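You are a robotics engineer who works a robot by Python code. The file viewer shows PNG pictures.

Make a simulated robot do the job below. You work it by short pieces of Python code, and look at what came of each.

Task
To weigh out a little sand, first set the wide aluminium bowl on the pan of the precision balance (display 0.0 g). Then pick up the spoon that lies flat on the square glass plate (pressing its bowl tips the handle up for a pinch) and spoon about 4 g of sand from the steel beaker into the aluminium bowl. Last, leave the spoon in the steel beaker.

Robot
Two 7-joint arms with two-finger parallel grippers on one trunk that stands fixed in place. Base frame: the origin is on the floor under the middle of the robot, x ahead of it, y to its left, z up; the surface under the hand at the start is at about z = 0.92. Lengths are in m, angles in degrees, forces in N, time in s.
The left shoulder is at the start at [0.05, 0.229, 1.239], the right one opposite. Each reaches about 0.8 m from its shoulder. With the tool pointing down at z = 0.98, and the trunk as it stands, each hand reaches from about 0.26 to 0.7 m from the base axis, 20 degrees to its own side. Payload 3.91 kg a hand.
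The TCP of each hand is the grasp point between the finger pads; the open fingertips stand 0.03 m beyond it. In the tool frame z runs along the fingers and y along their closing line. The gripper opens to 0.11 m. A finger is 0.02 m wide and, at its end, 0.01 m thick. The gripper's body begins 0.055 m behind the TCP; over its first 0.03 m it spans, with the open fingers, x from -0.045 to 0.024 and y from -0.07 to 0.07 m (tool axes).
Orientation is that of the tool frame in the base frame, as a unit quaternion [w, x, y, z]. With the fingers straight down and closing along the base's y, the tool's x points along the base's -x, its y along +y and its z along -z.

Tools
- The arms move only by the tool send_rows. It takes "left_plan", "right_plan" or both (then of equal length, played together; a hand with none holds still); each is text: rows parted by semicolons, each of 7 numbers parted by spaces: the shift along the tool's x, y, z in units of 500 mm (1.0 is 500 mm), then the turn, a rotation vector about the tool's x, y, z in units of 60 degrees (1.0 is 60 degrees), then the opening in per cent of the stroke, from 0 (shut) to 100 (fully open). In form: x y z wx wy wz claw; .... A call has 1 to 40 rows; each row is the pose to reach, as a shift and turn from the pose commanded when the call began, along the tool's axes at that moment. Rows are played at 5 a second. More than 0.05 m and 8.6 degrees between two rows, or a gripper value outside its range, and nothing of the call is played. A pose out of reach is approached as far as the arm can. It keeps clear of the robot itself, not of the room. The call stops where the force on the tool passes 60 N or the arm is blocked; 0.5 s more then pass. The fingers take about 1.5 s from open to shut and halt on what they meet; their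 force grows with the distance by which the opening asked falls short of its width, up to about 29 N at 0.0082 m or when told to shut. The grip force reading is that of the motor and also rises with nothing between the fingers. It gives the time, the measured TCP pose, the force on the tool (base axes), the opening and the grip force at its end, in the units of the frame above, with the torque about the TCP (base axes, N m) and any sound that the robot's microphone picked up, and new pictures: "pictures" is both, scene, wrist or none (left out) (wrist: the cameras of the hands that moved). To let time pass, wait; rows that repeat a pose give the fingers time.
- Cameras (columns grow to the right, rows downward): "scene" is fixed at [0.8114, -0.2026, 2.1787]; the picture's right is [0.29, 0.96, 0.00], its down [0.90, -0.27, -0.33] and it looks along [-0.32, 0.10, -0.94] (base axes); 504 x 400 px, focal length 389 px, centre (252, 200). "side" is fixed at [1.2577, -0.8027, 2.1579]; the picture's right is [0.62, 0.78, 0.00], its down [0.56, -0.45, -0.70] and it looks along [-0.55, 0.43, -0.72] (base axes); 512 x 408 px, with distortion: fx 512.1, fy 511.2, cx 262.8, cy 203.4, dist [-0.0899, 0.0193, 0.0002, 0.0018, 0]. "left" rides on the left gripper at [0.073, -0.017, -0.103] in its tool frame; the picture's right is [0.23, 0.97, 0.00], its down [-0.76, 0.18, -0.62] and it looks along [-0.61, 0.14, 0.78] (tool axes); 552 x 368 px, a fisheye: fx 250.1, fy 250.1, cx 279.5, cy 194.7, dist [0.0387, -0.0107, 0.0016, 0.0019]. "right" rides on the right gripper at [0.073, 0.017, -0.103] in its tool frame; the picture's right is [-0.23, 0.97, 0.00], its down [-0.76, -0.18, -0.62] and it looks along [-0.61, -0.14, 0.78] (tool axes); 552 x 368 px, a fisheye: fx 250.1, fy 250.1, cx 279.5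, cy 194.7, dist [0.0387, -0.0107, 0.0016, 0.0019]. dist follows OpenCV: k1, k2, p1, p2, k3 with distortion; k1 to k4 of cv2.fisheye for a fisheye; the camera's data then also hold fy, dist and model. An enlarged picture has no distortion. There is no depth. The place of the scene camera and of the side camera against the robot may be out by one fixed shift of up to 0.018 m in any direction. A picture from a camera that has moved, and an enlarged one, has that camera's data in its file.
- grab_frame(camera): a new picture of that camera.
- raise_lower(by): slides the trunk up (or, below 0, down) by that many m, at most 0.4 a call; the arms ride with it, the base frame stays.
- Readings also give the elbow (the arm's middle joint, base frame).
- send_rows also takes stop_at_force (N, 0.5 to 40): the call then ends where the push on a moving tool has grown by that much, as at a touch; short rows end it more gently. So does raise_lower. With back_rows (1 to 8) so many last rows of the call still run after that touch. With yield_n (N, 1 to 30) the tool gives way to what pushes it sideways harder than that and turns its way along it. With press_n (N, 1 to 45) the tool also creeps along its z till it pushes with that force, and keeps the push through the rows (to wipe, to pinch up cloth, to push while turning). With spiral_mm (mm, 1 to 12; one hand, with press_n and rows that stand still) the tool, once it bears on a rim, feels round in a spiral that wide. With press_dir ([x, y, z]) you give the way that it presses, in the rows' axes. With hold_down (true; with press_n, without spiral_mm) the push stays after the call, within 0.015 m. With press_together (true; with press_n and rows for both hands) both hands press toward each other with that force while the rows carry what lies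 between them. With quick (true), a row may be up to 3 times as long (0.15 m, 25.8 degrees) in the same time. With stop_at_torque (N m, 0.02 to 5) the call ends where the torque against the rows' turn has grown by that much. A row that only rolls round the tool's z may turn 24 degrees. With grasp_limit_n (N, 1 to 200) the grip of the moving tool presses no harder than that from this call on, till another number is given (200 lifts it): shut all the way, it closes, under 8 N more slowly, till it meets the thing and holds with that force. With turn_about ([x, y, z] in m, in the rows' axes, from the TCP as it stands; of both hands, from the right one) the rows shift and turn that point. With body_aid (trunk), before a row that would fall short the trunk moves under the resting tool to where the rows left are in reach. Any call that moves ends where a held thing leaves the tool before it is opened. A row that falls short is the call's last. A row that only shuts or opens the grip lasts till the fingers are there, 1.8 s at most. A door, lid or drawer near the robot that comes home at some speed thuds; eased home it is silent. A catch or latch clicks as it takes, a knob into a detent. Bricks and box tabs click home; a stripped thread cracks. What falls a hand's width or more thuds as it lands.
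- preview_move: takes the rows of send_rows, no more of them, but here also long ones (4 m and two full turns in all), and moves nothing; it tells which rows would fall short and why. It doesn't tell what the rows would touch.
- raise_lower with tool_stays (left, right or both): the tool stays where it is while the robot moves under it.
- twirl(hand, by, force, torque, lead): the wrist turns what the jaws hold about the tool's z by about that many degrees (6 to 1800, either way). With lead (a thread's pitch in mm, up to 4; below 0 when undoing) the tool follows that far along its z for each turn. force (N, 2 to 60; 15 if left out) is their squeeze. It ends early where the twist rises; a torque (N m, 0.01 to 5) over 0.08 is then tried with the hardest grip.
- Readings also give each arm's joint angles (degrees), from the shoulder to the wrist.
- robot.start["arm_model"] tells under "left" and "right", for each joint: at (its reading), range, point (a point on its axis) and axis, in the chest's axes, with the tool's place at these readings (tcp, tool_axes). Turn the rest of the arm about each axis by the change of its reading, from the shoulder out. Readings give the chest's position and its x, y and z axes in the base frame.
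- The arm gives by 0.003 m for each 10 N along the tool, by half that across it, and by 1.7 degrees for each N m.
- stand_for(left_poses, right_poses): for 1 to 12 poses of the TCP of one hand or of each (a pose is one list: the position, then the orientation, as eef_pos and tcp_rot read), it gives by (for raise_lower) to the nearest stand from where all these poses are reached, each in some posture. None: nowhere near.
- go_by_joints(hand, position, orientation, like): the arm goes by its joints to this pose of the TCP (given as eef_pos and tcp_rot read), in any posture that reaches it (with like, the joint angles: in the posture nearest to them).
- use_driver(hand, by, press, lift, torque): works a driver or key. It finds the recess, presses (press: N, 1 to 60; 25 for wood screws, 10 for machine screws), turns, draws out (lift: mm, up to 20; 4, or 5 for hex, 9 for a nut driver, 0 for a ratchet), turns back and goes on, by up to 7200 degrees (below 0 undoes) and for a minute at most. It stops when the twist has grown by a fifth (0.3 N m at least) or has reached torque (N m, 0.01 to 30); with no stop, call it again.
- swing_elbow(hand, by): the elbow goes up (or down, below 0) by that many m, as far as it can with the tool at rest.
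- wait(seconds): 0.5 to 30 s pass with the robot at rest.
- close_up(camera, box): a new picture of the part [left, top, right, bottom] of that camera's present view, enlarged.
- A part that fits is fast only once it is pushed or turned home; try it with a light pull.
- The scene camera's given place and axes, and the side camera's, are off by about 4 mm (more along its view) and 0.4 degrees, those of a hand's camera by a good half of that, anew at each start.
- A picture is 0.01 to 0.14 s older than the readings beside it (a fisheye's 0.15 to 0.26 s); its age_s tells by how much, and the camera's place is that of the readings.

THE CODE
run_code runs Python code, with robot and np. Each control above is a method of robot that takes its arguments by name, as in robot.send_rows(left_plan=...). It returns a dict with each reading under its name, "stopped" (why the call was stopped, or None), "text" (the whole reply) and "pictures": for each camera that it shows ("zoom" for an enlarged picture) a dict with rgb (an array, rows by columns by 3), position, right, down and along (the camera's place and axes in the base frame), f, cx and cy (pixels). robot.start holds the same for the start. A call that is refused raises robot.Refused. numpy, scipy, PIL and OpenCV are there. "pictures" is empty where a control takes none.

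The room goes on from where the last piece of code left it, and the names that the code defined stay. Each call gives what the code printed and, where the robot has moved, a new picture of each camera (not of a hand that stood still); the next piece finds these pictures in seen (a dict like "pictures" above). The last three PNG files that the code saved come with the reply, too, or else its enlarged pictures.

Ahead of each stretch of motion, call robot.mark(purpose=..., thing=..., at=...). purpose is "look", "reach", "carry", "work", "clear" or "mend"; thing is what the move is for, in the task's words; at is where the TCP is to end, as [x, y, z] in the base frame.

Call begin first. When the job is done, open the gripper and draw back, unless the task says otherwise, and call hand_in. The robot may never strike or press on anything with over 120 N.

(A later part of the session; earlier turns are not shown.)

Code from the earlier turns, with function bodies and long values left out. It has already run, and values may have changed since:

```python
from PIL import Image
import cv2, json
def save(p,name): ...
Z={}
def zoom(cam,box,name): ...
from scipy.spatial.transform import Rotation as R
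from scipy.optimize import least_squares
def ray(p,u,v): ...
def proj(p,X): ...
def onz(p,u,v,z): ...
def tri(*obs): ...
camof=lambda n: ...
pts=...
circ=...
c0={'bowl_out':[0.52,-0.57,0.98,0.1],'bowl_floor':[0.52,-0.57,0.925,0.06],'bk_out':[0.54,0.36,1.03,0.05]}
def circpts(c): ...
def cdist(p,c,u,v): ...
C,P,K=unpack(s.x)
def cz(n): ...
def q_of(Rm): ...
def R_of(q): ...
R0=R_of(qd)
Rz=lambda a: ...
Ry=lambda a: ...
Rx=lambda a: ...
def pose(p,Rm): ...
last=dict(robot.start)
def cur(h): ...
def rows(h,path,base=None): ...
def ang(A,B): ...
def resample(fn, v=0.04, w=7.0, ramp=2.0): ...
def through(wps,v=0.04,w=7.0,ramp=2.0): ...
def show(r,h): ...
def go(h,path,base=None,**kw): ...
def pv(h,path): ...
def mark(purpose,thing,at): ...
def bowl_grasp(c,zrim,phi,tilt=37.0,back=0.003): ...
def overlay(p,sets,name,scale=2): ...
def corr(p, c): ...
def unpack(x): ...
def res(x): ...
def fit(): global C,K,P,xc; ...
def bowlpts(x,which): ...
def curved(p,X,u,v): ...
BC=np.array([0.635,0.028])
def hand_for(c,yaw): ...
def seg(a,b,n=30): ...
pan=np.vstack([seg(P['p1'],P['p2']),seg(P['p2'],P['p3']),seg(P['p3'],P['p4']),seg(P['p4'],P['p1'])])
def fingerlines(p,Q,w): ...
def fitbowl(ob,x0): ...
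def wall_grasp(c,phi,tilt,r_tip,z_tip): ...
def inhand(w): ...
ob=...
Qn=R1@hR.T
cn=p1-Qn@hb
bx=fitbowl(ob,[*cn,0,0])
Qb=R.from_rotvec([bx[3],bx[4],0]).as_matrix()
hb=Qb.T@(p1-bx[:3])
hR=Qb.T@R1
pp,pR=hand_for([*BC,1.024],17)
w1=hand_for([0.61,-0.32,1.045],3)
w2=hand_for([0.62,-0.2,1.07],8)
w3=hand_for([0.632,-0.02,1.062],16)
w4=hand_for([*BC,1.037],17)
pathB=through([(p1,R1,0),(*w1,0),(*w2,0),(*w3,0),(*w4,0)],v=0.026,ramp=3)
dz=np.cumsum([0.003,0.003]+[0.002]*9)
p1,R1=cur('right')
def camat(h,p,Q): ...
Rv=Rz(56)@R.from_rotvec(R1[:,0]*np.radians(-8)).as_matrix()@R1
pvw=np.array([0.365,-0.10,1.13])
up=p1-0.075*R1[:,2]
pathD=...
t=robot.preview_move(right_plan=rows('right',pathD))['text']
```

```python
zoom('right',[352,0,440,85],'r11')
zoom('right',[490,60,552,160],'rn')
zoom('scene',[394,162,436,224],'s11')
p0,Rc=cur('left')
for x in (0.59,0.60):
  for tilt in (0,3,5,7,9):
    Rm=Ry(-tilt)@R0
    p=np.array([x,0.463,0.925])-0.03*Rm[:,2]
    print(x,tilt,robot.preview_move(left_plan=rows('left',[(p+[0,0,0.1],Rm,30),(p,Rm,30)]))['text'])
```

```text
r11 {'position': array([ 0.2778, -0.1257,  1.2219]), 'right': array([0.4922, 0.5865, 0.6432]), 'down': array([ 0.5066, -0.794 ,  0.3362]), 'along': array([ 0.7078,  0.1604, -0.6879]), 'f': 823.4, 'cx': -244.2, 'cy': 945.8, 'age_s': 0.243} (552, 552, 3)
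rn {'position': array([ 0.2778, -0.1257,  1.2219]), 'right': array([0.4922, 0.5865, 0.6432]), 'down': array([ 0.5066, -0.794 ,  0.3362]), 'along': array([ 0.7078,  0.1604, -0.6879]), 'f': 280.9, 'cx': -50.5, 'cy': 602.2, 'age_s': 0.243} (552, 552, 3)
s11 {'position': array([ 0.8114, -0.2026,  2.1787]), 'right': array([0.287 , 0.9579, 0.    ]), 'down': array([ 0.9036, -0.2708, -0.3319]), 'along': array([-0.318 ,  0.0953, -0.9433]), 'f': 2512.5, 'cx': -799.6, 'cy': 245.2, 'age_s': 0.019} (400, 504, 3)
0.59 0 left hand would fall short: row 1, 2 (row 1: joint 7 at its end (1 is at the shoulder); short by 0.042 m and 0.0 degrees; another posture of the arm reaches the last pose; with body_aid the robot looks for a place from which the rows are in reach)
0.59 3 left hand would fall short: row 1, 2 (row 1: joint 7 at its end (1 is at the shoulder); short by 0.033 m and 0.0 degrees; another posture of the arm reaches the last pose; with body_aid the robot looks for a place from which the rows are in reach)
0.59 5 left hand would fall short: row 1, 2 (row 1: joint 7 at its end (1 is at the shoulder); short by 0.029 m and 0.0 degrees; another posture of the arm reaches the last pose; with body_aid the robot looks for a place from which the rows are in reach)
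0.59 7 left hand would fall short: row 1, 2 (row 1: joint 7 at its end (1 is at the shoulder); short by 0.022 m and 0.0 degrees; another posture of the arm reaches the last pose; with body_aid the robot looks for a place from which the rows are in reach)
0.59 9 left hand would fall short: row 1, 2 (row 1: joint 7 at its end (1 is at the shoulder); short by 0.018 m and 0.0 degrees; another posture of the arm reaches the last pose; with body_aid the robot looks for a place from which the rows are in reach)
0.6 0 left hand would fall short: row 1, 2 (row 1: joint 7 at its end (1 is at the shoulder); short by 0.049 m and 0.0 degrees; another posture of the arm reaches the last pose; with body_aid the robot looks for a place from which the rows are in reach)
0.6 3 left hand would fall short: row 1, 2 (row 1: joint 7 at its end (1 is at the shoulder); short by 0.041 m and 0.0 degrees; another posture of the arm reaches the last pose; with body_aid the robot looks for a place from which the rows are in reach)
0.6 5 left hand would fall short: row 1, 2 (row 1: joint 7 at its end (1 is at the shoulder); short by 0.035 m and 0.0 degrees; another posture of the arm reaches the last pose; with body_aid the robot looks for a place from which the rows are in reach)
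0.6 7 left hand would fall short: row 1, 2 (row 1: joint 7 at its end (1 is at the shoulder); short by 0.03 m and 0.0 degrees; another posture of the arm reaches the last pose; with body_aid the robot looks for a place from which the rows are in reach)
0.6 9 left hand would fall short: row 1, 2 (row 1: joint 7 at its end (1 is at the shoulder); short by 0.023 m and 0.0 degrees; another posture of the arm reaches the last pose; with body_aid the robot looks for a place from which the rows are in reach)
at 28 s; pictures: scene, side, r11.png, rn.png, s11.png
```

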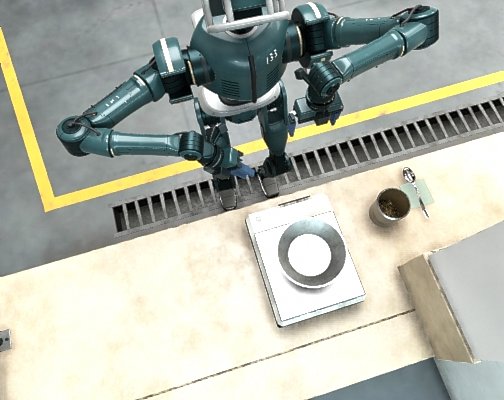

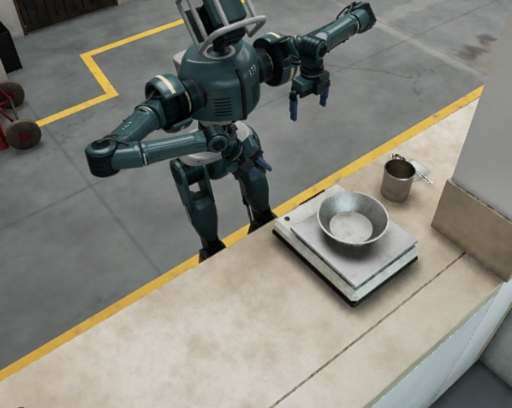

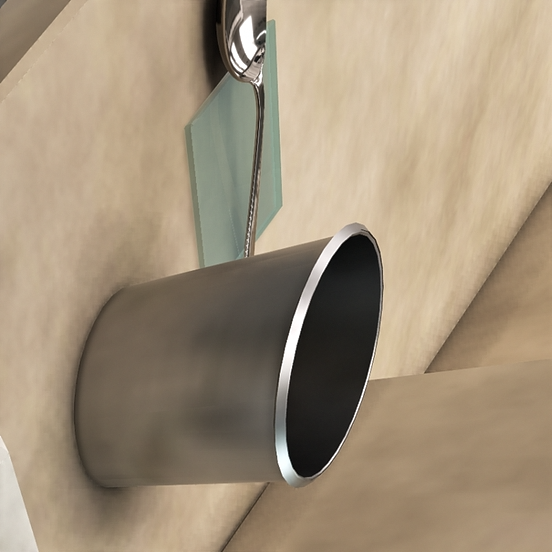

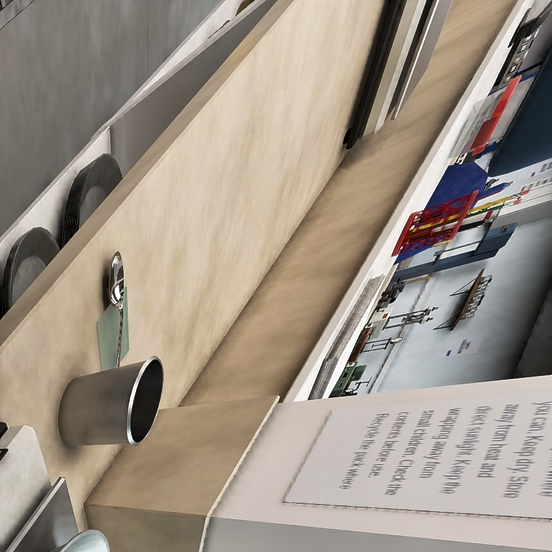

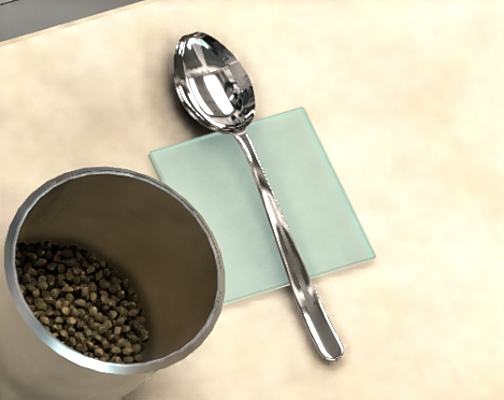

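```python
AM=robot.start['arm_model']['left'];at=np.array(AM['at']);rng=np.array(AM['range']);ap=np.array(AM['point']);ax=np.array(AM['axis']);ax/=np.linalg.norm(ax,axis=1)[:,None]
def fk(q,chz=1.239):
    T=np.eye(3);t=np.zeros(3);J=[]
    for i in range(7):
        J.append(T@ap[i]+t+[0,0,chz])
        Ri=R.from_rotvec(ax[i]*np.radians(q[i]-at[i])).as_matrix()
        t=t+T@(ap[i]-Ri@ap[i]);T=T@Ri
    return T@np.array(AM['tcp'])+t+[0,0,chz],T@np.array(AM['tool_axes']).T,np.array(J)
def ik(p,Q,q0,chz=1.239):
    def f(q):
        a,B,_=fk(q,chz);return np.r_[(a-p)*1000,np.degrees(R.from_matrix(Q.T@B).as_rotvec())*3,(q-q0)*0.01]
    s=least_squares(f,np.clip(q0,rng[:,0]+.1,rng[:,1]-.1),bounds=(rng[:,0],rng[:,1]));return s.x,np.linalg.norm(s.fun[:6])
def trace(path,q=None,every=1,chz=1.239):
    q=np.array(last['left_joint angles']) if q is None else q
    for i,(p,Q,g) in enumerate(path):
        q,e=ik(p,Q,q,chz)
        if i%every==0 or i==len(path)-1: J=fk(q,chz)[2];print(i,p.round(3),q.round(0),'e%.1f'%e,'elb',J[3].round(2),'wr',J[5].round(3),'d%.3f'%np.linalg.norm(J[5]-J[1]))
    return q
p0,Rc=cur('left')
Rg=Ry(-2)@Rz(180)@R0;pg=np.array([0.598,0.463,0.925])-0.03*Rg[:,2]
mid=(np.array([0.52,0.39,1.16]),Rz(120)@R0,40)
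pa=through([(p0,Rc,100),mid])+through([mid,(pg+[0,0,0.08],Rg,30),(pg,Rg,30)])
q=trace(pa,every=4)
# spoon frame: origin at its tip, x toward the handle, z up
tip0=np.array([0.4286,0.4644,0.938]);hs=pg-tip0;hsR=Rg.copy()
def sp(tip,yaw,pitch,roll=0,g=0):
    S=Rz(yaw)@Ry(-pitch)@Rx(roll);return np.array(tip)+S@hs,S@hsR,g
w=[sp(tip0,0,0),sp(tip0+[0,0,0.13],5,5),sp([0.56,0.35,1.06],90,45),sp([0.56,0.36,0.93],90,72),sp([0.56,0.285,0.93],90,52),sp([0.56,0.285,1.04],90,10),sp([0.6,0.0,1.09],90,10),sp([0.62,0.0,1.04],90,20),sp([0.62,0.0,1.04],90,20,-80)]
for a,b in zip(w[:-1],w[1:]): q=trace(through([a,b]),q,every=100)
```

```text
0 [0.339 0.118 1.251] [ 132.   37.  -98.  113.  -53.   93. -103.] e0.0 elb [0.24 0.4  1.41] wr [0.338 0.118 1.441] d0.368
4 [0.376 0.174 1.232] [ 132.   45. -106.  111.  -58.   93.  -90.] e0.0 elb [0.23 0.43 1.39] wr [0.375 0.174 1.422] d0.377
8 [0.417 0.236 1.211] [ 132.   50. -113.  106.  -63.   93.  -76.] e0.0 elb [0.21 0.46 1.37] wr [0.417 0.236 1.401] d0.401
12 [0.458 0.297 1.191] [ 130.   53. -119.   96.  -67.   92.  -62.] e0.0 elb [0.21 0.47 1.36] wr [0.458 0.297 1.381] d0.437
16 [0.499 0.359 1.17 ] [ 127.   53. -123.   83.  -69.   90.  -49.] e0.0 elb [0.22 0.46 1.35] wr [0.499 0.359 1.36 ] d0.483
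20 [0.523 0.393 1.159] [ 124.   51. -125.   74.  -68.   89.  -42.] e0.0 elb [0.23 0.46 1.35] wr [0.522 0.393 1.349] d0.512
24 [0.553 0.421 1.141] [ 119.   47. -126.   62.  -66.   86.  -26.] e0.0 elb [0.25 0.45 1.34] wr [0.55  0.422 1.331] d0.544
28 [0.586 0.453 1.093] [ 109.   42. -127.   46.  -63.   82.  -11.] e0.0 elb [0.28 0.42 1.31] wr [0.58  0.453 1.283] d0.577
32 [0.597 0.463 0.967] [  92.   37. -126.   35.  -59.   71.   -8.] e0.0 elb [0.31 0.4  1.24] wr [0.59  0.463 1.157] d0.594
33 [0.597 0.463 0.955] [  90.   37. -126.   33.  -59.   70.   -9.] e0.0 elb [0.31 0.4  1.23] wr [0.59  0.463 1.145] d0.596
0 [0.597 0.464 0.967] [  92.   38. -126.   35.  -59.   70.   -8.] e0.0 elb [0.3  0.41 1.24] wr [0.589 0.464 1.157] d0.593
5 [0.594 0.477 1.1  ] [ 110.   44. -128.   45.  -63.   77.    0.] e0.0 elb [0.27 0.43 1.31] wr [0.571 0.475 1.288] d0.579
0 [0.594 0.477 1.102] [ 111.   44. -129.   47.  -64.   76.    3.] e0.0 elb [0.27 0.43 1.31] wr [0.568 0.472 1.29 ] d0.575
15 [0.561 0.457 1.191] [ 127.   31. -147.   69.  -91.   90.  112.] e0.0 elb [0.28 0.38 1.39] wr [0.561 0.318 1.321] d0.526
0 [0.561 0.452 1.183] [ 126.   30. -147.   70.  -93.   90.  114.] e0.0 elb [0.28 0.38 1.39] wr [0.561 0.308 1.307] d0.522
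5 [0.561 0.396 1.095] [ 109.   19. -147.   71. -108.  102.  134.] e0.0 elb [0.34 0.32 1.32] wr [0.561 0.213 1.148] d0.520
0 [0.561 0.394 1.093] [ 109.   19. -146.   71. -108.  101.  134.] e0.0 elb [0.34 0.32 1.32] wr [0.561 0.213 1.152] d0.519
4 [0.561 0.375 1.073] [ 110.   25. -139.   73. -101.   94.  132.] e0.0 elb [0.33 0.35 1.32] wr [0.561 0.221 1.185] d0.514
0 [0.561 0.379 1.074] [ 111.   26. -138.   73. -100.   93.  131.] e0.0 elb [0.32 0.35 1.32] wr [0.561 0.23  1.192] d0.514
7 [0.561 0.448 1.086] [ 111.   46. -125.   62.  -80.   83.  102.] e0.0 elb [0.27 0.44 1.31] wr [0.561 0.408 1.272] d0.543
0 [0.563 0.436 1.088] [ 112.   45. -124.   63.  -80.   84.  103.] e0.0 elb [0.27 0.44 1.31] wr [0.563 0.396 1.274] d0.541
9 [0.601 0.163 1.136] [ 110.   12. -117.   51.  -71.   92.  124.] e0.0 elb [0.34 0.27 1.33] wr [0.601 0.123 1.322] d0.568
0 [0.605 0.161 1.132] [ 109.   10. -118.   49.  -71.   93.  123.] e0.0 elb [0.34 0.27 1.33] wr [0.605 0.116 1.317] d0.571
3 [0.621 0.152 1.114] [ 105.    1. -122.   36.  -75.   96.  120.] e0.0 elb [0.35 0.22 1.31] wr [0.621 0.081 1.29 ] d0.592
0 [0.621 0.153 1.113] [ 106.    3. -122.   41.  -76.   93.  122.] e0.0 elb [0.35 0.23 1.31] wr [0.614 0.081 1.289] d0.585
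13 [0.604 0.157 1.102] [  99.   35. -113.  107. -164.   73.  172.] e32.8 elb [0.31 0.39 1.27] wr [0.428 0.13  1.171] d0.396
at 28 s; pictures: none, as the robot has not moved
```

```python
p0,Rc=cur('left')
mid=(np.array([0.523,0.36,1.15]),Rz(122)@R0,50)
cm=camat('left',*mid[:2]);print(proj(cm,[[0.561,0.329,0.93],[0.43,0.465,0.935],[0.485,0.465,0.935],[0.62,0.465,0.93]]))
pa=through([(p0,Rc,100),mid],w=7.5)
mark('reach','spoon',pg)
r=go('left',pa,pictures='both')
Z['lA']=robot.grab_frame(camera='left')['pictures']['left']
overlay(cz('lA'),[circpts(K['bk_out'])[::8],circpts([0.5609,0.3292,0.935,0.049])[::8],np.array([P[k] for k in('g1','g2','g3','send','stip')])],'o.png')
```

```text
[[274.581   46.0692]
 [272.9957 176.3683]
 [245.9089 154.3178]
 [172.9294  93.5627]]
t 32.6 stopped None | pos [0.5215, 0.361, 1.1494] rot [-0.001, 0.876, -0.483, -0.003] F [0.6, -0.6, -0.8] T [0.0, -0.04, -0.02] w 0.0547 g 0.1 
  j [123.4, 49.3, -124.8, 78.1, -67.9, 86.9, -36.1] elbow [0.2352, 0.4543, 1.3499] chest [0.0011, 0.0001, 1.2399] {"left joints allow a turn about the tool's z of": [130.0, -210.0]}
at 33 s; pictures: scene, left, side, o.png
```

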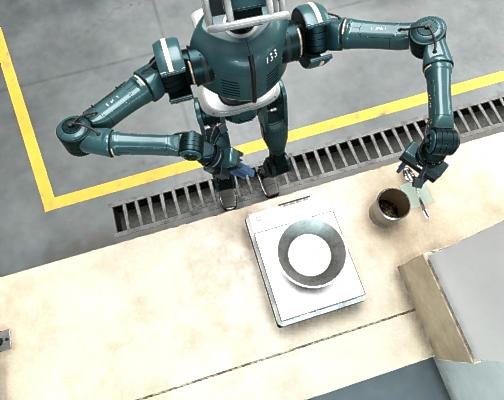

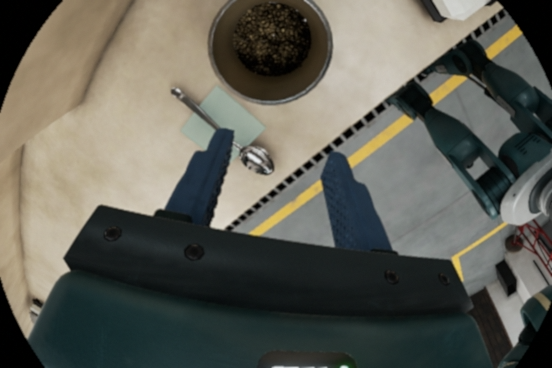

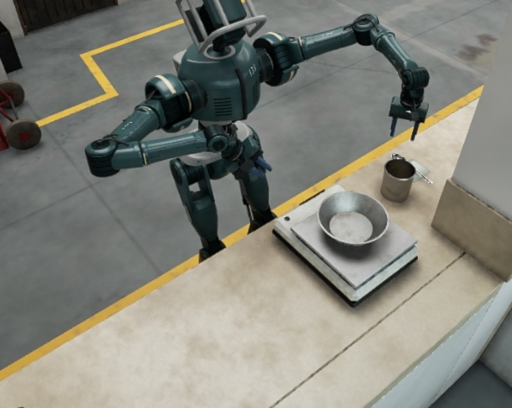

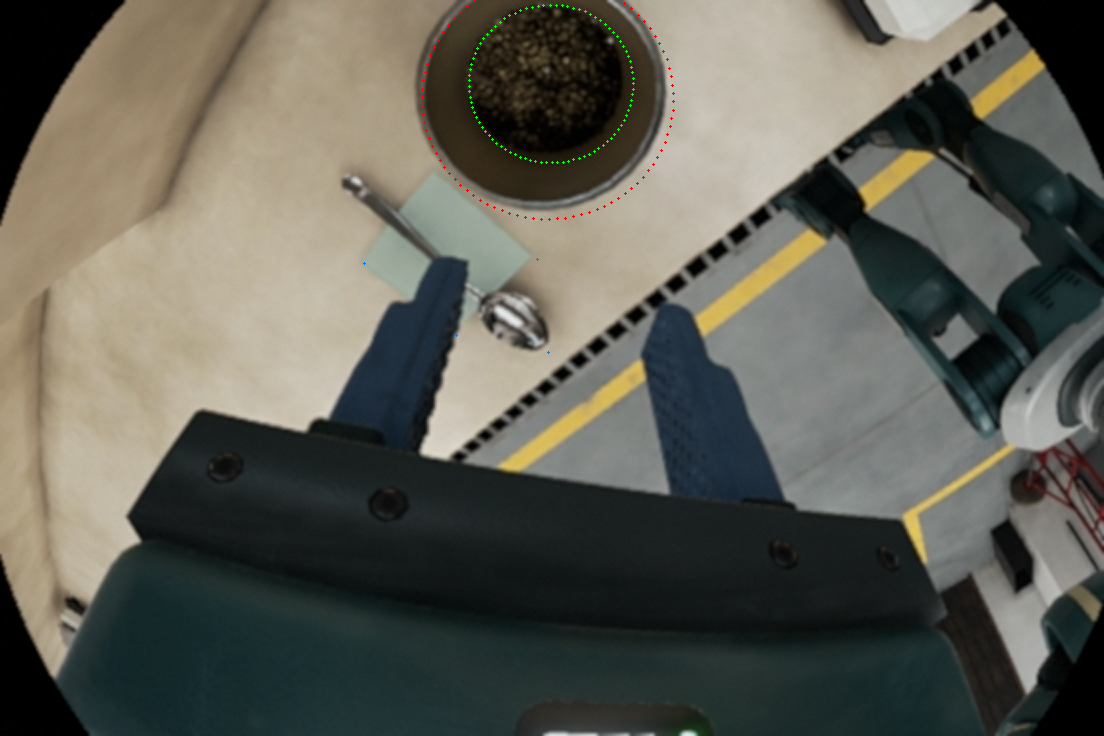

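```python
zoom('left',[200,0,342,112],'lA1')
zoom('left',[160,75,285,185],'lA2')
p=zoom('left',[226,0,318,84],'lA3')
im=(255*(np.asarray(p['rgb'])/255.)**0.6).astype(np.uint8);Image.fromarray(cv2.resize(im,None,fx=2,fy=2,interpolation=cv2.INTER_CUBIC)).save('lA3.png')
```

```text
lA1 {'position': array([0.5754, 0.3077, 1.2523]), 'right': array([-0.7017, -0.7124,  0.    ]), 'down': array([-0.5553,  0.547 ,  0.6264]), 'along': array([-0.4463,  0.4396, -0.7795]), 'f': 764.0, 'cx': 311.0, 'cy': 787.5, 'age_s': 0.21} (552, 552, 3)
lA2 {'position': array([0.5754, 0.3077, 1.2523]), 'right': array([-0.7017, -0.7124,  0.    ]), 'down': array([-0.5553,  0.547 ,  0.6264]), 'along': array([-0.4463,  0.4396, -0.7795]), 'f': 953.8, 'cx': 529.4, 'cy': 559.5, 'age_s': 0.21} (552, 552, 3)
lA3 {'position': array([0.5754, 0.3077, 1.2523]), 'right': array([-0.7017, -0.7124,  0.    ]), 'down': array([-0.5553,  0.547 ,  0.6264]), 'along': array([-0.4463,  0.4396, -0.7795]), 'f': 1094.0, 'cx': 318.1, 'cy': 1066.5, 'age_s': 0.21} (552, 552, 3)
at 33 s; pictures: lA1.png, lA2.png, lA3.png
```

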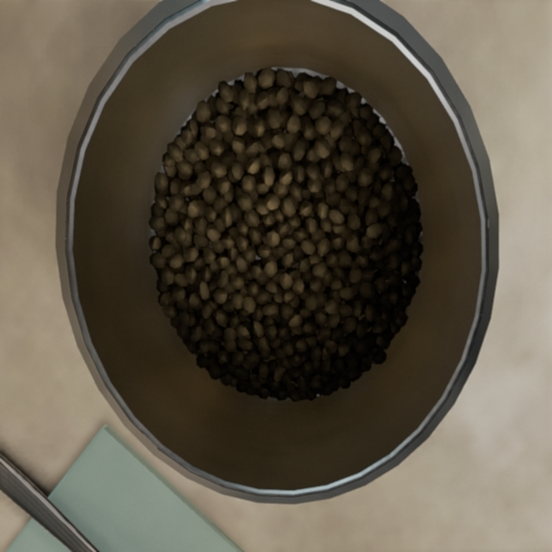

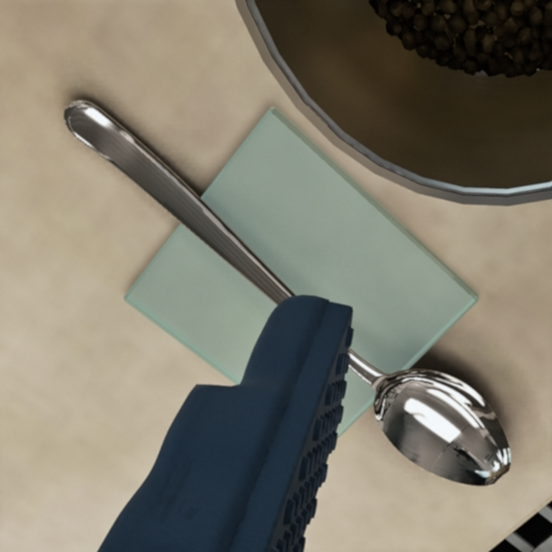

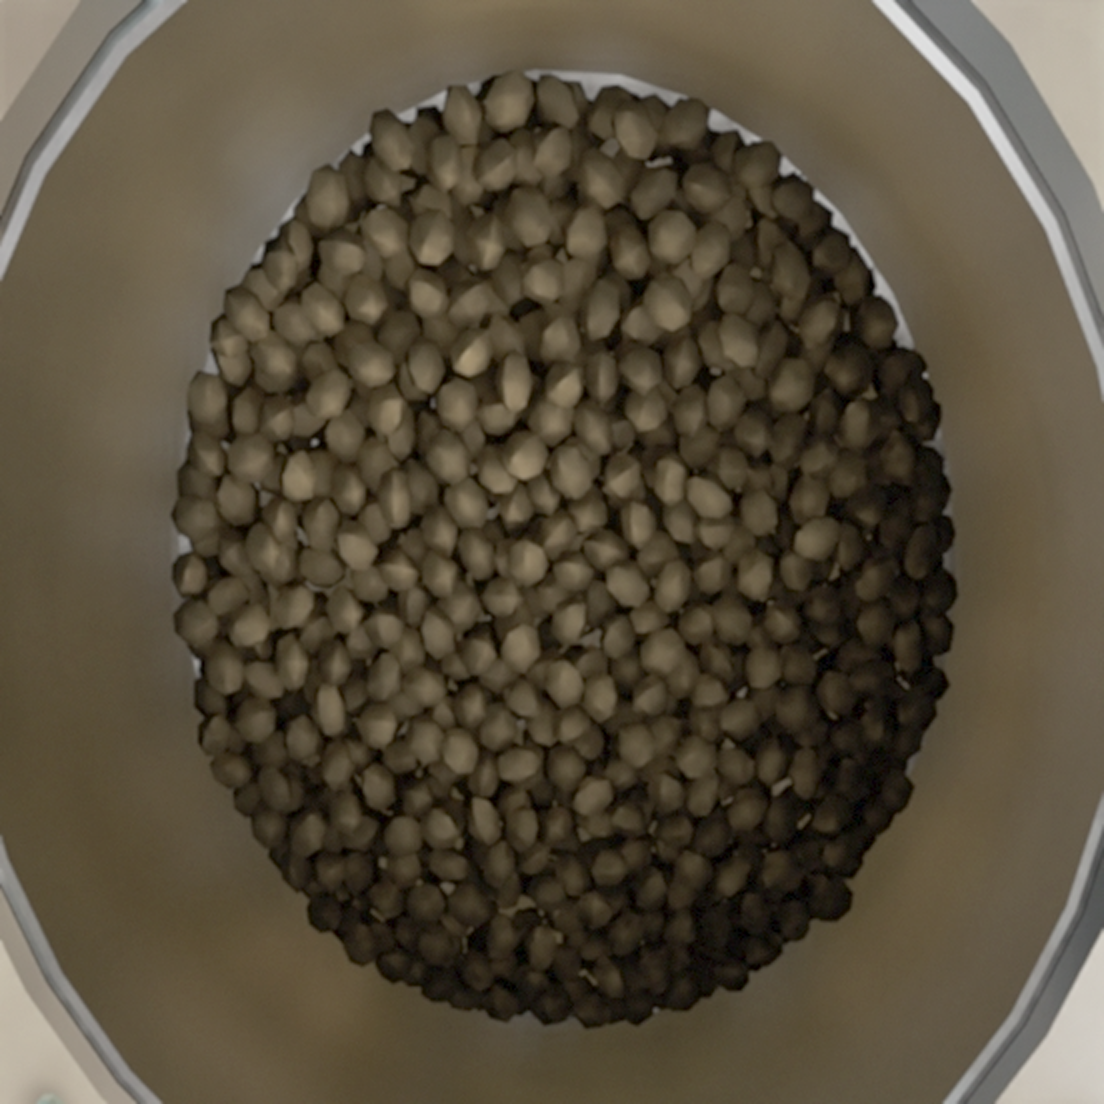

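```python
pts['g2']+=[('lA2',124,298),('s11',375,256),('r11',283,205)]
pts['g3']+=[('lA2',476,298),('s11',149,152),('r11',190,124)]
pts['g1']+=[('s11',303,107),('r11',275,20)]
pts['g4']=[('lA2',272,106),('lA1',105,425),('d1',277,247)]
pts['send']+=[('lA2',68,105),('s11',335,360)]
pts['stip']+=[('lA2',504,477),('s11',190,33)]
circ['bk_out']+=[('lA1',u,v) for u,v in[(56,240),(498,225),(285,504),(90,95),(425,40),(95,385),(450,415)]]+[('r11',352,223),('r11',296,487),('r11',274,430),('r11',295,310)]
circ['bk_in']=[('lA1',u,v) for u,v in[(74,240),(480,225),(285,490),(107,105),(410,58),(440,400)]]+[('s1',180,171),('s1',277,253),('s1',119,232),('s1',205,317),('d1',112,163),('d1',210,227),('d1',287,182),('r11',360,234),('r11',303,477),('r11',285,425)]
c0['bk_in']=[0.56,0.33,1.034,0.048]
circ['bk_base']=[('r11',75,410),('r11',105,487),('r11',92,322),('d1',80,295),('d1',180,361),('d1',120,342),('d1',232,343),('s1',71,283),('s1',150,364),('s1',98,340),('l1',33,265),('l1',115,197)]
c0['bk_base']=[0.56,0.33,0.922,0.05]
circ['sand']=[('lA1',150,240),('lA1',423,235),('lA1',280,68),('lA1',290,400),('s1',150,223),('s1',200,248),('s1',221,295)]
c0['sand']=[0.56,0.33,0.936,0.046]
fit()
```

```text
scene [ 0.0009  0.0078  0.0013  0.0007 -0.0016 -0.0025] [-0.1279 -0.5121  0.2169]
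side [0.0009 0.0078 0.0013 0.0006 0.0015 0.0009] [-0.1954 -0.0452 -0.0174]
left [ 0.      0.      0.     -0.0003  0.0018  0.0068] [ 0.2176  0.1479 -0.0748]
right [ 0.      0.      0.      0.0023 -0.0038  0.0023] [-0.6336  0.1237 -0.0671]
p1 [ 0.5274 -0.1124  1.0181]
p2 [0.5264 0.1449 1.0154]
p3 [0.794  0.1441 1.0168]
p4 [ 0.7938 -0.112   1.0169]
btn [ 0.4785 -0.084   0.9965]
g1 [0.485  0.5114 0.9242]
g2 [0.5733 0.5116 0.925 ]
g3 [0.4847 0.4226 0.9231]
send [0.6191 0.4675 0.9247]
stip [0.4306 0.4642 0.9373]
g4 [0.5739 0.4226 0.9238]
bowl_out [ 0.563  -0.6132  0.9706  0.1041]
bowl_floor [ 0.5632 -0.6136  0.9233  0.0634]
bk_out [0.5622 0.3315 1.0274 0.0529]
bk_in [0.5625 0.3312 1.0303 0.0482]
bk_base [0.562  0.3315 0.9227 0.0487]
sand [0.5633 0.3308 0.9411 0.0446]
[ 0.1  0.8  0.1  0.2 -0.4 -0.4 -0.3 -1.3  0.5  0.2  0.4  0.2 -0.5 -0.1 -0.  -0.2  0.9  2.3  1.   0.7 -0.3  1.2 -1.9  0.8 -2.9  0.6 -0.3 -0.1  0.6
  0.4 -0.5 -0.3 -0.3 -0.1 -0.   0.7  0.1 -0.1  0.7 -0.4 -1.4  0.   0.  -0.1 -0.   0.1  1.6 -0.2 -0.6 -0.  -0.5  0.3 -0.1  0.2 -0.1 -0.3 -0.  -0.4
  0.5 -0.1  0.1  0.4  0.3  0.8 -1.7 -0.1  0.7 -0.1  0.1 -0.2 -1.2 -0.1 -0.6 -0.3 -0.2  0.3 -0.1 -0.6  0.3  0.3  0.4  1.  -0.2  1.  -1.4  0.9 -0.
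  0.3  0.7 -0.1  1.   0.7 -0.5 -0.4  0.4  0.2 -0.6  0.6 -0.6 -0.5 -0.2  0.8 -1.6 -2.2 -0.  -0.9 -1.6 -1.   0.7 -0.6  0.1  0.3  0.2  0.2 -0.3  1.5
 -0.  -0.6 -0.4 -0.6  0.3 -0.2 -3.2 -1.2  0.2 -0.1 -0.2  0.3  0.4  0.5 -2.   0.1 -2.5  0.5 -0.1 -0.   0.9  0.2  0.8 -0.9  1.6  0.7  0.   0.6 -0.9
  0.9  0.8  0.5 -0.1  0.1  0.1 -0.1 -0.2  0.   0.3 -0.1 -0.2 -0.2 -0.6  1.2  0.4 -0.3  0.3 -0.2 -0.5  0.3  0.3  0.2  0.3  0.1  0.1  0.3 -0.2  0.6
  0.2 -0.5  0.1 -0.4 -0.2  0.9  0.6 -0.8 -0.5 -0.4  0.6 -1.   0.4 -0.7 -1.1 -1.   0.6  0.5  0.6  0.9 -0.7  0.   0.8 -0.2 -0.6 -0.6 -0.3  0.8  0.
 -0.4  0.6  0.1  0.3 -0.1 -0.2  1.1  1.6 -0.8  0.1  0.8  0.7  1.8 -0.4 -0.5 -2.6 -0.5  0.3  0.9 -0.6  0.3 -0.8  0.3  0.4 -0.3 -0.4  0.2 -0.4  0.5]
at 33 s; pictures: none, as the robot has not moved
```

```python
ps,Rs=np.array(robot.start['left_eef_pos']),R_of(robot.start['left_tcp_rot']);pl,Rl=cur('left')
pr,Rr=np.array(robot.start['right_eef_pos']),R_of(robot.start['right_tcp_rot'])
chk=[('l1',190,135,ps+Rs@[0.01,0.055,0.03]),('l1',142,222,ps+Rs@[-0.01,0.055,0.03]),('l3',220,163,ps+Rs@[0.01,-0.055,0.03]),('l3',220,252,ps+Rs@[-0.01,-0.055,0.03]),('lA2',352,306,pl+Rl@[0.01,-0.0274,0.03]),
('r3',181,317,pr+Rr@[0.01,0.055,0.03]),('r3',180,383,pr+Rr@[-0.01,0.055,0.03])]
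for n,u,v,X in chk: print(n,(u,v),proj(Z[n],X)[0].round(1),proj(cz(n),X)[0].round(1))
print(Rs.T@(Z['l1']['position']-ps),Rl.T@(Z['lA2']['position']-pl))
print(Rs.T@Z['l1']['along'],Rl.T@Z['lA2']['along'])
print(r['pictures']['left']['position'],Z['lA2']['position'])
```

```text
l1 (190, 135) [167.9 137.6] [181.4 125.3]
l1 (142, 222) [121.9 224.7] [132.4 217.2]
l3 (220, 163) [230.2 174. ] [216.8 156. ]
l3 (220, 252) [230.4 261.3] [217.8 249. ]
lA2 (352, 306) [363.6 312.8] [355.5 291. ]
r3 (181, 317) [175.8 321.9] [169.8 327.8]
r3 (180, 383) [175.5 386.2] [169.6 392.4]
[ 0.0736 -0.0168 -0.1024] [ 0.0732 -0.017  -0.1034]
[-0.6041  0.143   0.7839] [-0.6051  0.1419  0.7834]
[0.5754 0.3077 1.2523] [0.5754 0.3077 1.2523]
at 33 s; pictures: none, as the robot has not moved
```

```python
known=[('l1',190,135,ps+Rs@[0.01,0.056,0.029]),('l1',142,222,ps+Rs@[-0.01,0.056,0.029]),('l3',220,163,ps+Rs@[0.01,-0.056,0.029]),('l3',220,252,ps+Rs@[-0.01,-0.056,0.029]),('lA2',352,306,pl+Rl@[0.01,-0.0284,0.029]),
('r3',181,317,pr+Rr@[0.01,0.056,0.029]),('r3',180,383,pr+Rr@[-0.01,0.056,0.029])]
import io,contextlib
fit()
d=P['send']-P['stip'];yaw0=np.degrees(np.arctan2(d[1],d[0]));print(yaw0)
for tilt in (0,1,2,3,4,5):
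    Rg=Rz(yaw0)@Ry(-tilt)@Rz(180)@R0;pg=np.array([0.601,0.467,0.921])-0.03*Rg[:,2]
    p0,Rc=cur('left')
    pa=through([(p0,Rc,50),(pg+[-0.012,-0.008,0.135],Rg,30),(pg+[0,0,0.045],Rg,28)],v=0.035)
    t=robot.preview_move(left_plan=rows('left',pa+[(pg,Rg,28)]))['text'];print(tilt,t)
```

```text
scene [ 0.0029  0.0031  0.0014  0.0005 -0.0012 -0.0035] [-0.0023 -0.3659  0.29  ]
side [0.0029 0.0031 0.0014 0.0004 0.0017 0.001 ] [-0.1046  0.0347  0.0632]
left [ 0.      0.      0.     -0.0012  0.0009  0.0049] [ 0.0796  0.1205 -0.0041]
right [ 0.      0.      0.      0.0014 -0.0008  0.0036] [-0.3675  0.0623  0.056 ]
p1 [ 0.5285 -0.1138  1.0184]
p2 [0.5274 0.144  1.015 ]
p3 [0.7957 0.1428 1.0164]
p4 [ 0.7949 -0.1139  1.0161]
btn [ 0.4795 -0.0852  0.9969]
g1 [0.4861 0.5125 0.9235]
g2 [0.5748 0.5125 0.9242]
g3 [0.4857 0.4232 0.9224]
send [0.6209 0.4679 0.9242]
stip [0.4315 0.4653 0.9363]
g4 [0.5754 0.4229 0.9231]
bowl_out [ 0.5625 -0.6151  0.9693  0.1045]
bowl_floor [ 0.5627 -0.6155  0.9218  0.0637]
bk_out [0.5637 0.3312 1.0269 0.0532]
bk_in [0.564  0.331  1.0297 0.0485]
bk_base [0.5633 0.3314 0.9217 0.0486]
sand [0.5646 0.3306 0.9409 0.0447]
[ 0.3  0.3  0.1  0.1 -0.3 -0.6 -0.  -0.9  0.7  0.1  0.4  0.2 -0.3  0.1  0.2 -0.6  0.4  1.6  0.4  0.5 -0.   0.7 -0.4  1.2 -1.7  0.3  0.3 -0.   0.8
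  0.4 -0.6 -0.4 -0.3 -0.2  0.1  0.5  0.2 -0.   1.  -0.4 -2.5  0.1  0.1 -0.1 -0.   0.2  1.6 -0.4 -0.6  0.  -0.4  0.3  0.1  0.2 -0.2 -0.4 -0.1 -0.3
  0.3 -0.1 -0.1  0.4  0.3  1.3 -2.8 -0.   0.5 -0.4  0.5 -0.1 -1.2  0.  -0.7 -0.1 -0.2  0.4 -0.2 -0.7  0.8  0.2  0.4  0.9 -0.1  1.2 -2.3  0.7 -0.
  0.2  0.7 -0.1  1.1  0.7 -0.4 -0.2  0.3  0.3 -0.6  0.6 -0.5 -0.6 -0.3  0.7 -1.6 -2.2  0.  -0.7 -2.9 -1.5  0.5 -0.7 -0.   0.3  0.2  0.2 -0.3  1.6
 -0.  -0.8 -0.6 -0.8  0.3 -0.5 -3.4 -1.2  0.  -0.2 -0.3  0.2  0.4  0.4 -2.   0.  -2.6 -0.2 -0.4  0.1  0.8  0.   0.3 -1.2  1.5  0.8  0.4  1.3 -0.
  1.   0.7  0.6  0.2  0.6 -0.  -0.2 -0.3  0.   0.3 -0.2 -0.2 -0.3 -0.8  1.3  0.5 -0.3  0.3 -0.2 -0.4  0.4  0.3  0.2  0.7  0.2  0.   0.2 -0.5  0.7
  0.  -0.4 -0.  -0.6 -0.5  0.6  0.7 -0.8 -0.3 -0.6  1.1 -1.8  0.5 -0.6 -1.  -0.9  0.6  0.6  0.7  0.6 -0.7  0.4  0.9 -0.2 -0.6 -0.6 -0.3  0.8  0.1
 -0.4  0.5  0.   0.1 -0.4 -0.5  1.   1.2 -0.7  0.5  0.9  0.8  1.8 -0.4 -0.7 -2.8 -0.4  0.3  0.9 -0.7  0.4 -0.7  0.3  0.4 -0.3 -0.4  0.2 -0.4  0.4
  0.1 -0.5 -0.6  1.2 -0.8  0.2 -0.3  1.6  2.1 -2.8 -0.3  0.4 -0.2  0.6]
0.7617773082672468
0 every row is in reach
1 every row is in reach
2 every row is in reach
3 every row is in reach
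4 every row is in reach
5 every row is in reach
at 33 s; pictures: scene, side
```

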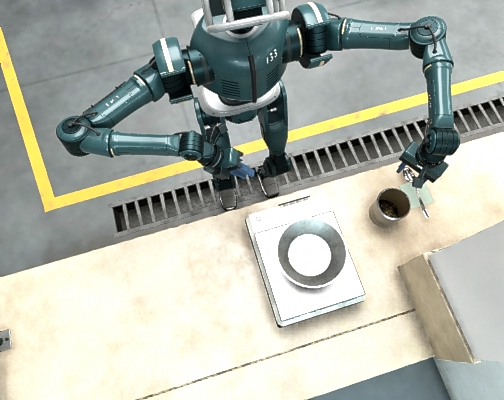

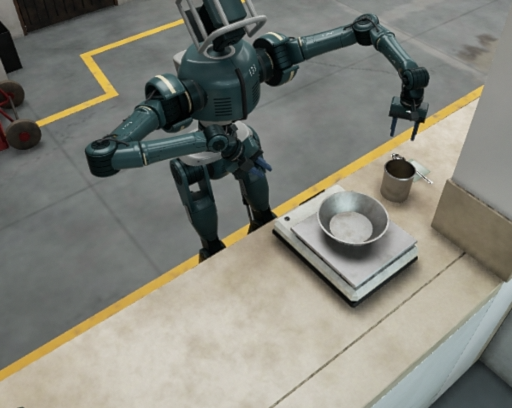

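```python
Rg=Rz(yaw0+180)@R0;pg=np.array([0.603,0.4677,0.951])
p0,Rc=cur('left')
pa=through([(p0,Rc,50),(pg+[-0.015,-0.015,0.135],Rz(-8)@Rg,30),(pg+[0,0,0.045],Rg,26)],v=0.035)
mark('reach','spoon',pg)
r=go('left',pa,pictures='both')
zoom('left',[190,80,370,250],'lB1')
zoom('side',[385,125,455,195],'dB1')
zoom('scene',[394,162,450,224],'sB1')
```

```text
t 35.5 stopped None | pos [0.6026, 0.4664, 0.9955] rot [0.002, 1.0, 0.003, -0.001] F [0.5, -0.8, -0.6] T [0.0, 0.02, 0.04] w 0.0296 g 0.0 
  j [90.9, 32.9, -122.6, 22.9, -59.5, 78.9, -12.9] elbow [0.3184, 0.38, 1.2348] chest [0.0011, 0.0001, 1.2399] {"left joints allow a turn about the tool's z of": [160.0, -180.0]}
lB1 {'position': array([0.6762, 0.4858, 1.099 ]), 'right': array([ 0.2331, -0.9725,  0.002 ]), 'down': array([-0.759 , -0.1807,  0.6255]), 'along': array([-0.6079, -0.1474, -0.7803]), 'f': 688.1, 'cx': 274.3, 'cy': 371.5, 'age_s': 0.193} (552, 552, 3)
dB1 {'position': array([ 1.2577, -0.8027,  2.1579]), 'right': array([0.6201, 0.7845, 0.    ]), 'down': array([ 0.5632, -0.4451, -0.6962]), 'along': array([-0.5462,  0.4317, -0.7178]), 'f': 2945.1, 'cx': -656.7, 'cy': 457.9, 'age_s': 0.042} (410, 512, 3)
sB1 {'position': array([ 0.8114, -0.2026,  2.1787]), 'right': array([0.287 , 0.9579, 0.    ]), 'down': array([ 0.9036, -0.2708, -0.3319]), 'along': array([-0.318 ,  0.0953, -0.9433]), 'f': 2512.5, 'cx': -844.8, 'cy': 245.2, 'age_s': 0.05} (400, 504, 3)
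at 35 s; pictures: scene, left, side, lB1.png, dB1.png, sB1.png
```

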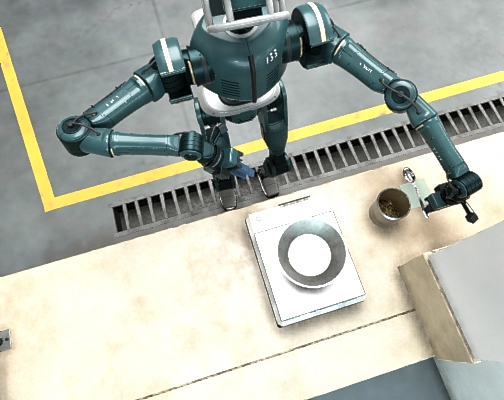

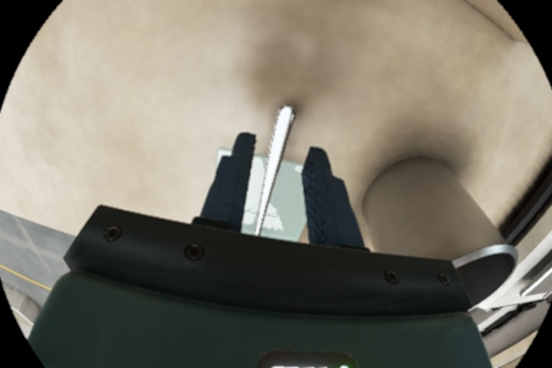

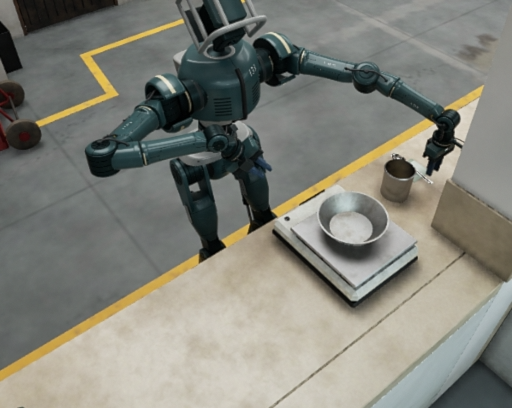

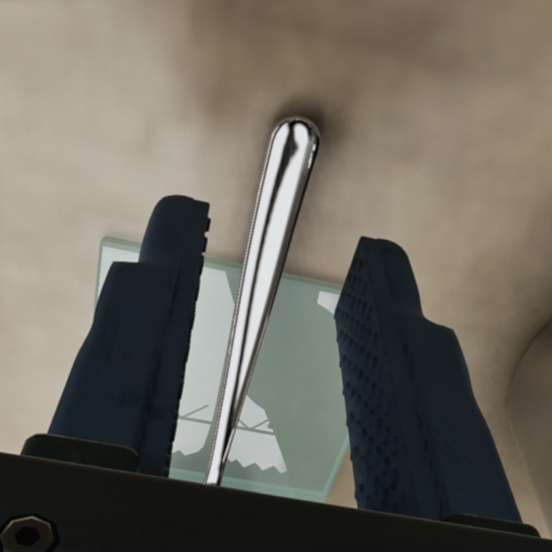

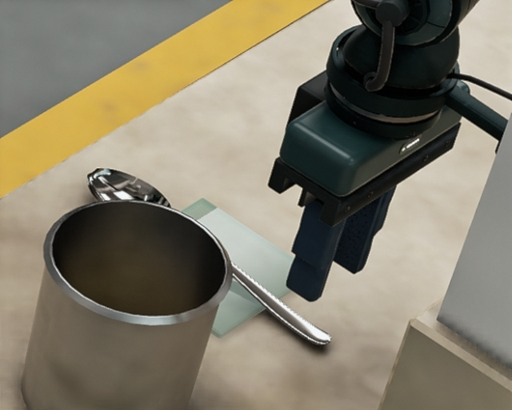

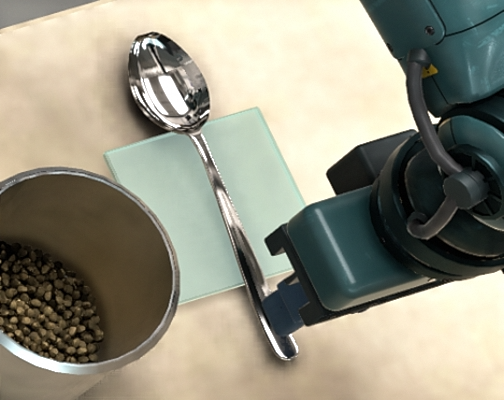

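```python
pl,Rl=cur('left')
pts['send']+=[('lB1',299,117),('dB1',329,339)]
pts['g2']+=[('lB1',102,236)]
pts['g3']+=[('lB1',324,500)]
known+=[('lB1',208,203,pl+Rl@[0.01,-0.0158,0.029]),('lB1',361,236,pl+Rl@[0.01,0.0158,0.029]),('lB1',335,310,pl+Rl@[-0.01,0.0158,0.029])]
buf=io.StringIO()
with contextlib.redirect_stdout(buf): fit()
print('\n'.join(buf.getvalue().split('\n')[:21]))
for u,v in[(299,117),(272,140),(318,148),(243,262),(283,272),(206,484),(221,485)]: print(onz(cz('lB1'),u,v,0.926))
def ony(p,u,v,off=0):
    o,d=ray(p,u,v);n=np.cross(P['send']-P['stip'],[0,0,1]);n/=np.linalg.norm(n)
    return o+d*((P['stip']-o)@n+off)/(d@n)
print('profile r11');[print(ony(cz('r11'),u,v)) for u,v in[(255,84),(260,100),(259,140),(255,195),(250,255)]]
print('profile s11');[print(ony(cz('s11'),u,v)) for u,v in[(190,33),(239,132),(249,150),(262,183),(281,235),(300,280),(320,328),(334,358)]]
print('profile lA2');[print(ony(cz('lA2'),u,v)) for u,v in[(504,477),(381,381),(357,363),(283,300),(192,211),(120,146),(70,106)]]
print('bowl sides',onz(cz('s11'),176,88,0.935),onz(cz('s11'),249,78,0.935))
```

```text
scene [ 0.0031  0.0044  0.0006  0.0007 -0.0011 -0.0033] [ 0.0292 -0.4344  0.3233]
side [0.0031 0.0044 0.0006 0.0004 0.0017 0.0012] [-0.0695 -0.0135  0.1055]
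left [ 0.      0.      0.     -0.0006  0.0006  0.0048] [0.0434 0.039  0.09  ]
right [ 0.      0.      0.      0.0012 -0.0008  0.003 ] [-0.3913  0.0593  0.1402]
p1 [ 0.5282 -0.1138  1.0194]
p2 [0.5269 0.1439 1.0156]
p3 [0.7949 0.1425 1.0168]
p4 [ 0.7944 -0.1141  1.0171]
btn [ 0.4793 -0.0853  0.998 ]
g1 [0.486  0.5111 0.9249]
g2 [0.575  0.5106 0.9256]
g3 [0.4855 0.4213 0.9249]
send [0.6203 0.466  0.927 ]
stip [0.4316 0.4642 0.9376]
g4 [0.5752 0.4219 0.9243]
bowl_out [ 0.5618 -0.6146  0.9701  0.1043]
bowl_floor [ 0.562  -0.615   0.9227  0.0636]
bk_out [0.5634 0.3306 1.0276 0.053 ]
bk_in [0.5638 0.3303 1.0303 0.0484]
bk_base [0.5629 0.3306 0.9227 0.0485]
sand [0.5643 0.33   0.9414 0.0447]
[0.6195 0.466  0.926 ]
[0.6124 0.4711 0.926 ]
[0.6131 0.4594 0.926 ]
[0.577  0.4711 0.926 ]
[0.5765 0.4594 0.926 ]
[0.4843 0.4654 0.926 ]
[0.485 0.46  0.926]
profile r11
[0.4933 0.4648 0.9359]
[0.5009 0.4649 0.9379]
[0.5185 0.4651 0.9364]
[0.5442 0.4653 0.9327]
[0.575  0.4656 0.9279]
profile s11
[0.4317 0.4642 0.9383]
[0.4924 0.4648 0.939 ]
[0.5036 0.4649 0.9402]
[0.5221 0.4651 0.9373]
[0.5504 0.4654 0.9314]
[0.5757 0.4656 0.9287]
[0.6024 0.4659 0.9256]
[0.6194 0.466  0.9251]
profile lA2
[0.4311 0.4642 0.9363]
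[0.4928 0.4648 0.939 ]
[0.5036 0.4649 0.9399]
[0.5361 0.4652 0.9382]
[0.5748 0.4656 0.9296]
[0.6026 0.4659 0.9263]
[0.6198 0.466  0.9269]
bowl sides [0.4581 0.4455 0.935 ] [0.4642 0.4852 0.935 ]
at 35 s; pictures: none, as the robot has not moved
```

```python
Rg=Rz(0.9+180)@R0;pg=np.array([0.6015,0.4655,0.951])
p0,Rc=cur('left')
zs=[0.99,0.985,0.98,0.975,0.97,0.965,0.961,0.958,0.956,0.954,0.9525,0.951,0.9495,0.948,0.9465]
pa=[(np.r_[p0[:2]+(pg-p0)[:2]*min(1,(i+1)/4),z],Rg,22) for i,z in enumerate(zs)]
r=go('left',pa,stop_at_force=3)
zoom('left',[220,100,350,220],'lC1')
zoom('side',[410,160,446,195],'dC1')
```

```text
t 39.1 stopped stopped in row 15 (left hand): the force on the tool changed by as much as was asked; the commanded pose now lies on the row's line, as far along as the tool got | pos [0.6022, 0.4649, 0.9498] rot [-0.003, 1.0, 0.012, 0.0] F [0.0, -0.1, 0.5] T [-0.03, 0.02, 0.04] w 0.0249 g 0.0 
  j [84.5, 30.2, -121.1, 17.4, -58.8, 75.7, -14.1] elbow [0.3249, 0.3701, 1.2026] chest [0.001, -0.0, 1.2398] {"left joints allow a turn about the tool's z of": [160.0, -190.0], 'stopped in row 15 (left hand)': "the force on the tool changed by as much as was asked; the commanded pose now lies on the row's line, as far along as the tool got"}
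lC1 {'position': array([0.6756, 0.4841, 1.0544]), 'right': array([ 0.2481, -0.9688, -0.0038]), 'down': array([-0.7578, -0.1966,  0.6222]), 'along': array([-0.6035, -0.1515, -0.7829]), 'f': 994.3, 'cx': 251.4, 'cy': 426.0, 'age_s': 0.201} (552, 552, 3)
dC1 {'position': array([ 1.2577, -0.8027,  2.1579]), 'right': array([0.6201, 0.7845, 0.    ]), 'down': array([ 0.5632, -0.4451, -0.6962]), 'along': array([-0.5462,  0.4317, -0.7178]), 'f': 5911.5, 'cx': -1667.1, 'cy': 507.7, 'age_s': 0.018} (410, 512, 3)
at 39 s; pictures: scene, left, side, lC1.png, dC1.png
```

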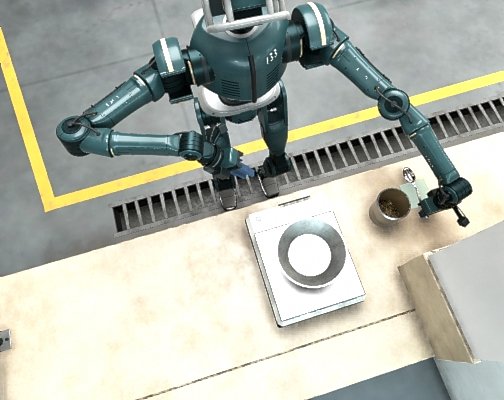

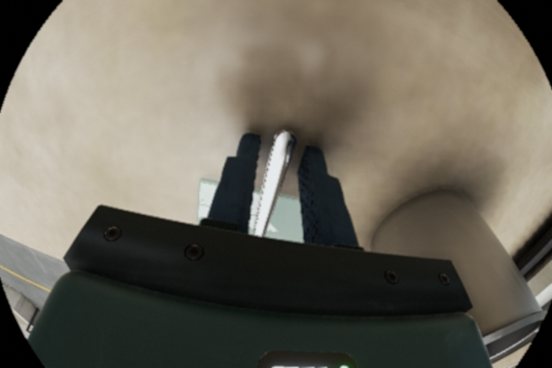

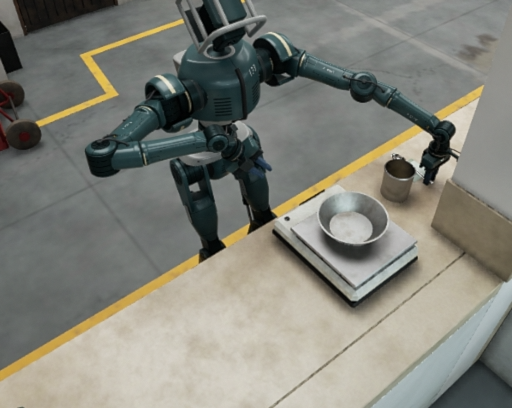

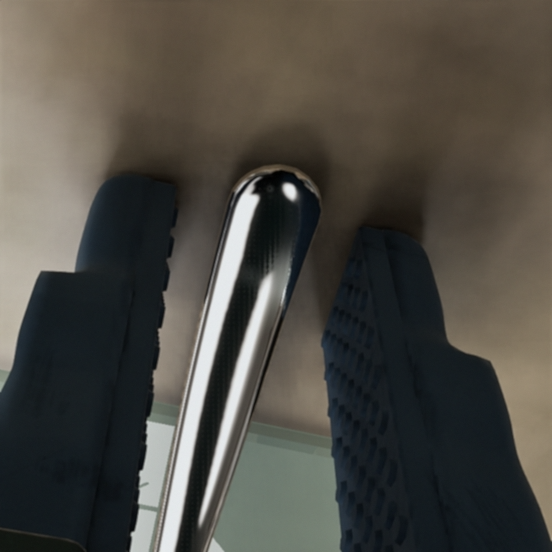

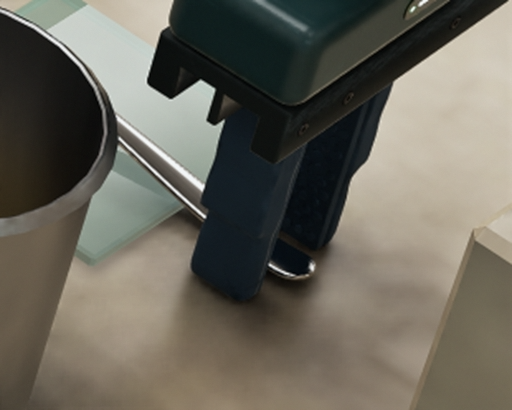

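```python
p0,Rc=cur('left')
r=go('left',[(p0,Rc,16),(p0,Rc,12),(p0,Rc,0),(p0,Rc,0)],grasp_limit_n=20)
zoom('left',[220,100,350,220],'lC2')
zoom('right',[352,0,440,85],'rC2')
zoom('scene',[394,162,436,224],'sC2')
```

```text
t 40.2 stopped None | pos [0.6021, 0.4651, 0.9498] rot [-0.003, 1.0, 0.012, 0.0] F [0.3, -0.1, 0.2] T [0.02, 0.01, -0.02] w 0.0118 g 18.3 
  j [84.5, 30.2, -121.1, 17.5, -58.8, 75.7, -14.0] elbow [0.3249, 0.3701, 1.2026] chest [0.0011, 0.0001, 1.2399] {'left_mean force': [-0.18, -0.26, 0.28], 'right_mean force': [-0.04, 0.18, 0.03], "left joints allow a turn about the tool's z of": [160.0, -190.0]}
lC2 {'position': array([0.6755, 0.4843, 1.0544]), 'right': array([ 0.2482, -0.9687, -0.0039]), 'down': array([-0.7577, -0.1967,  0.6223]), 'along': array([-0.6035, -0.1515, -0.7828]), 'f': 994.3, 'cx': 251.4, 'cy': 426.0, 'age_s': 0.189} (552, 552, 3)
rC2 {'position': array([ 0.2765, -0.1253,  1.2227]), 'right': array([0.4934, 0.5861, 0.6427]), 'down': array([ 0.5063, -0.7943,  0.3357]), 'along': array([ 0.7072,  0.1598, -0.6886]), 'f': 823.4, 'cx': -244.2, 'cy': 945.8, 'age_s': 0.237} (552, 552, 3)
sC2 {'position': array([ 0.8114, -0.2026,  2.1787]), 'right': array([0.287 , 0.9579, 0.    ]), 'down': array([ 0.9036, -0.2708, -0.3319]), 'along': array([-0.318 ,  0.0953, -0.9433]), 'f': 2512.5, 'cx': -799.6, 'cy': 245.2, 'age_s': 0.046} (400, 504, 3)
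at 40 s; pictures: scene, left, side, lC2.png, rC2.png, sC2.png
```

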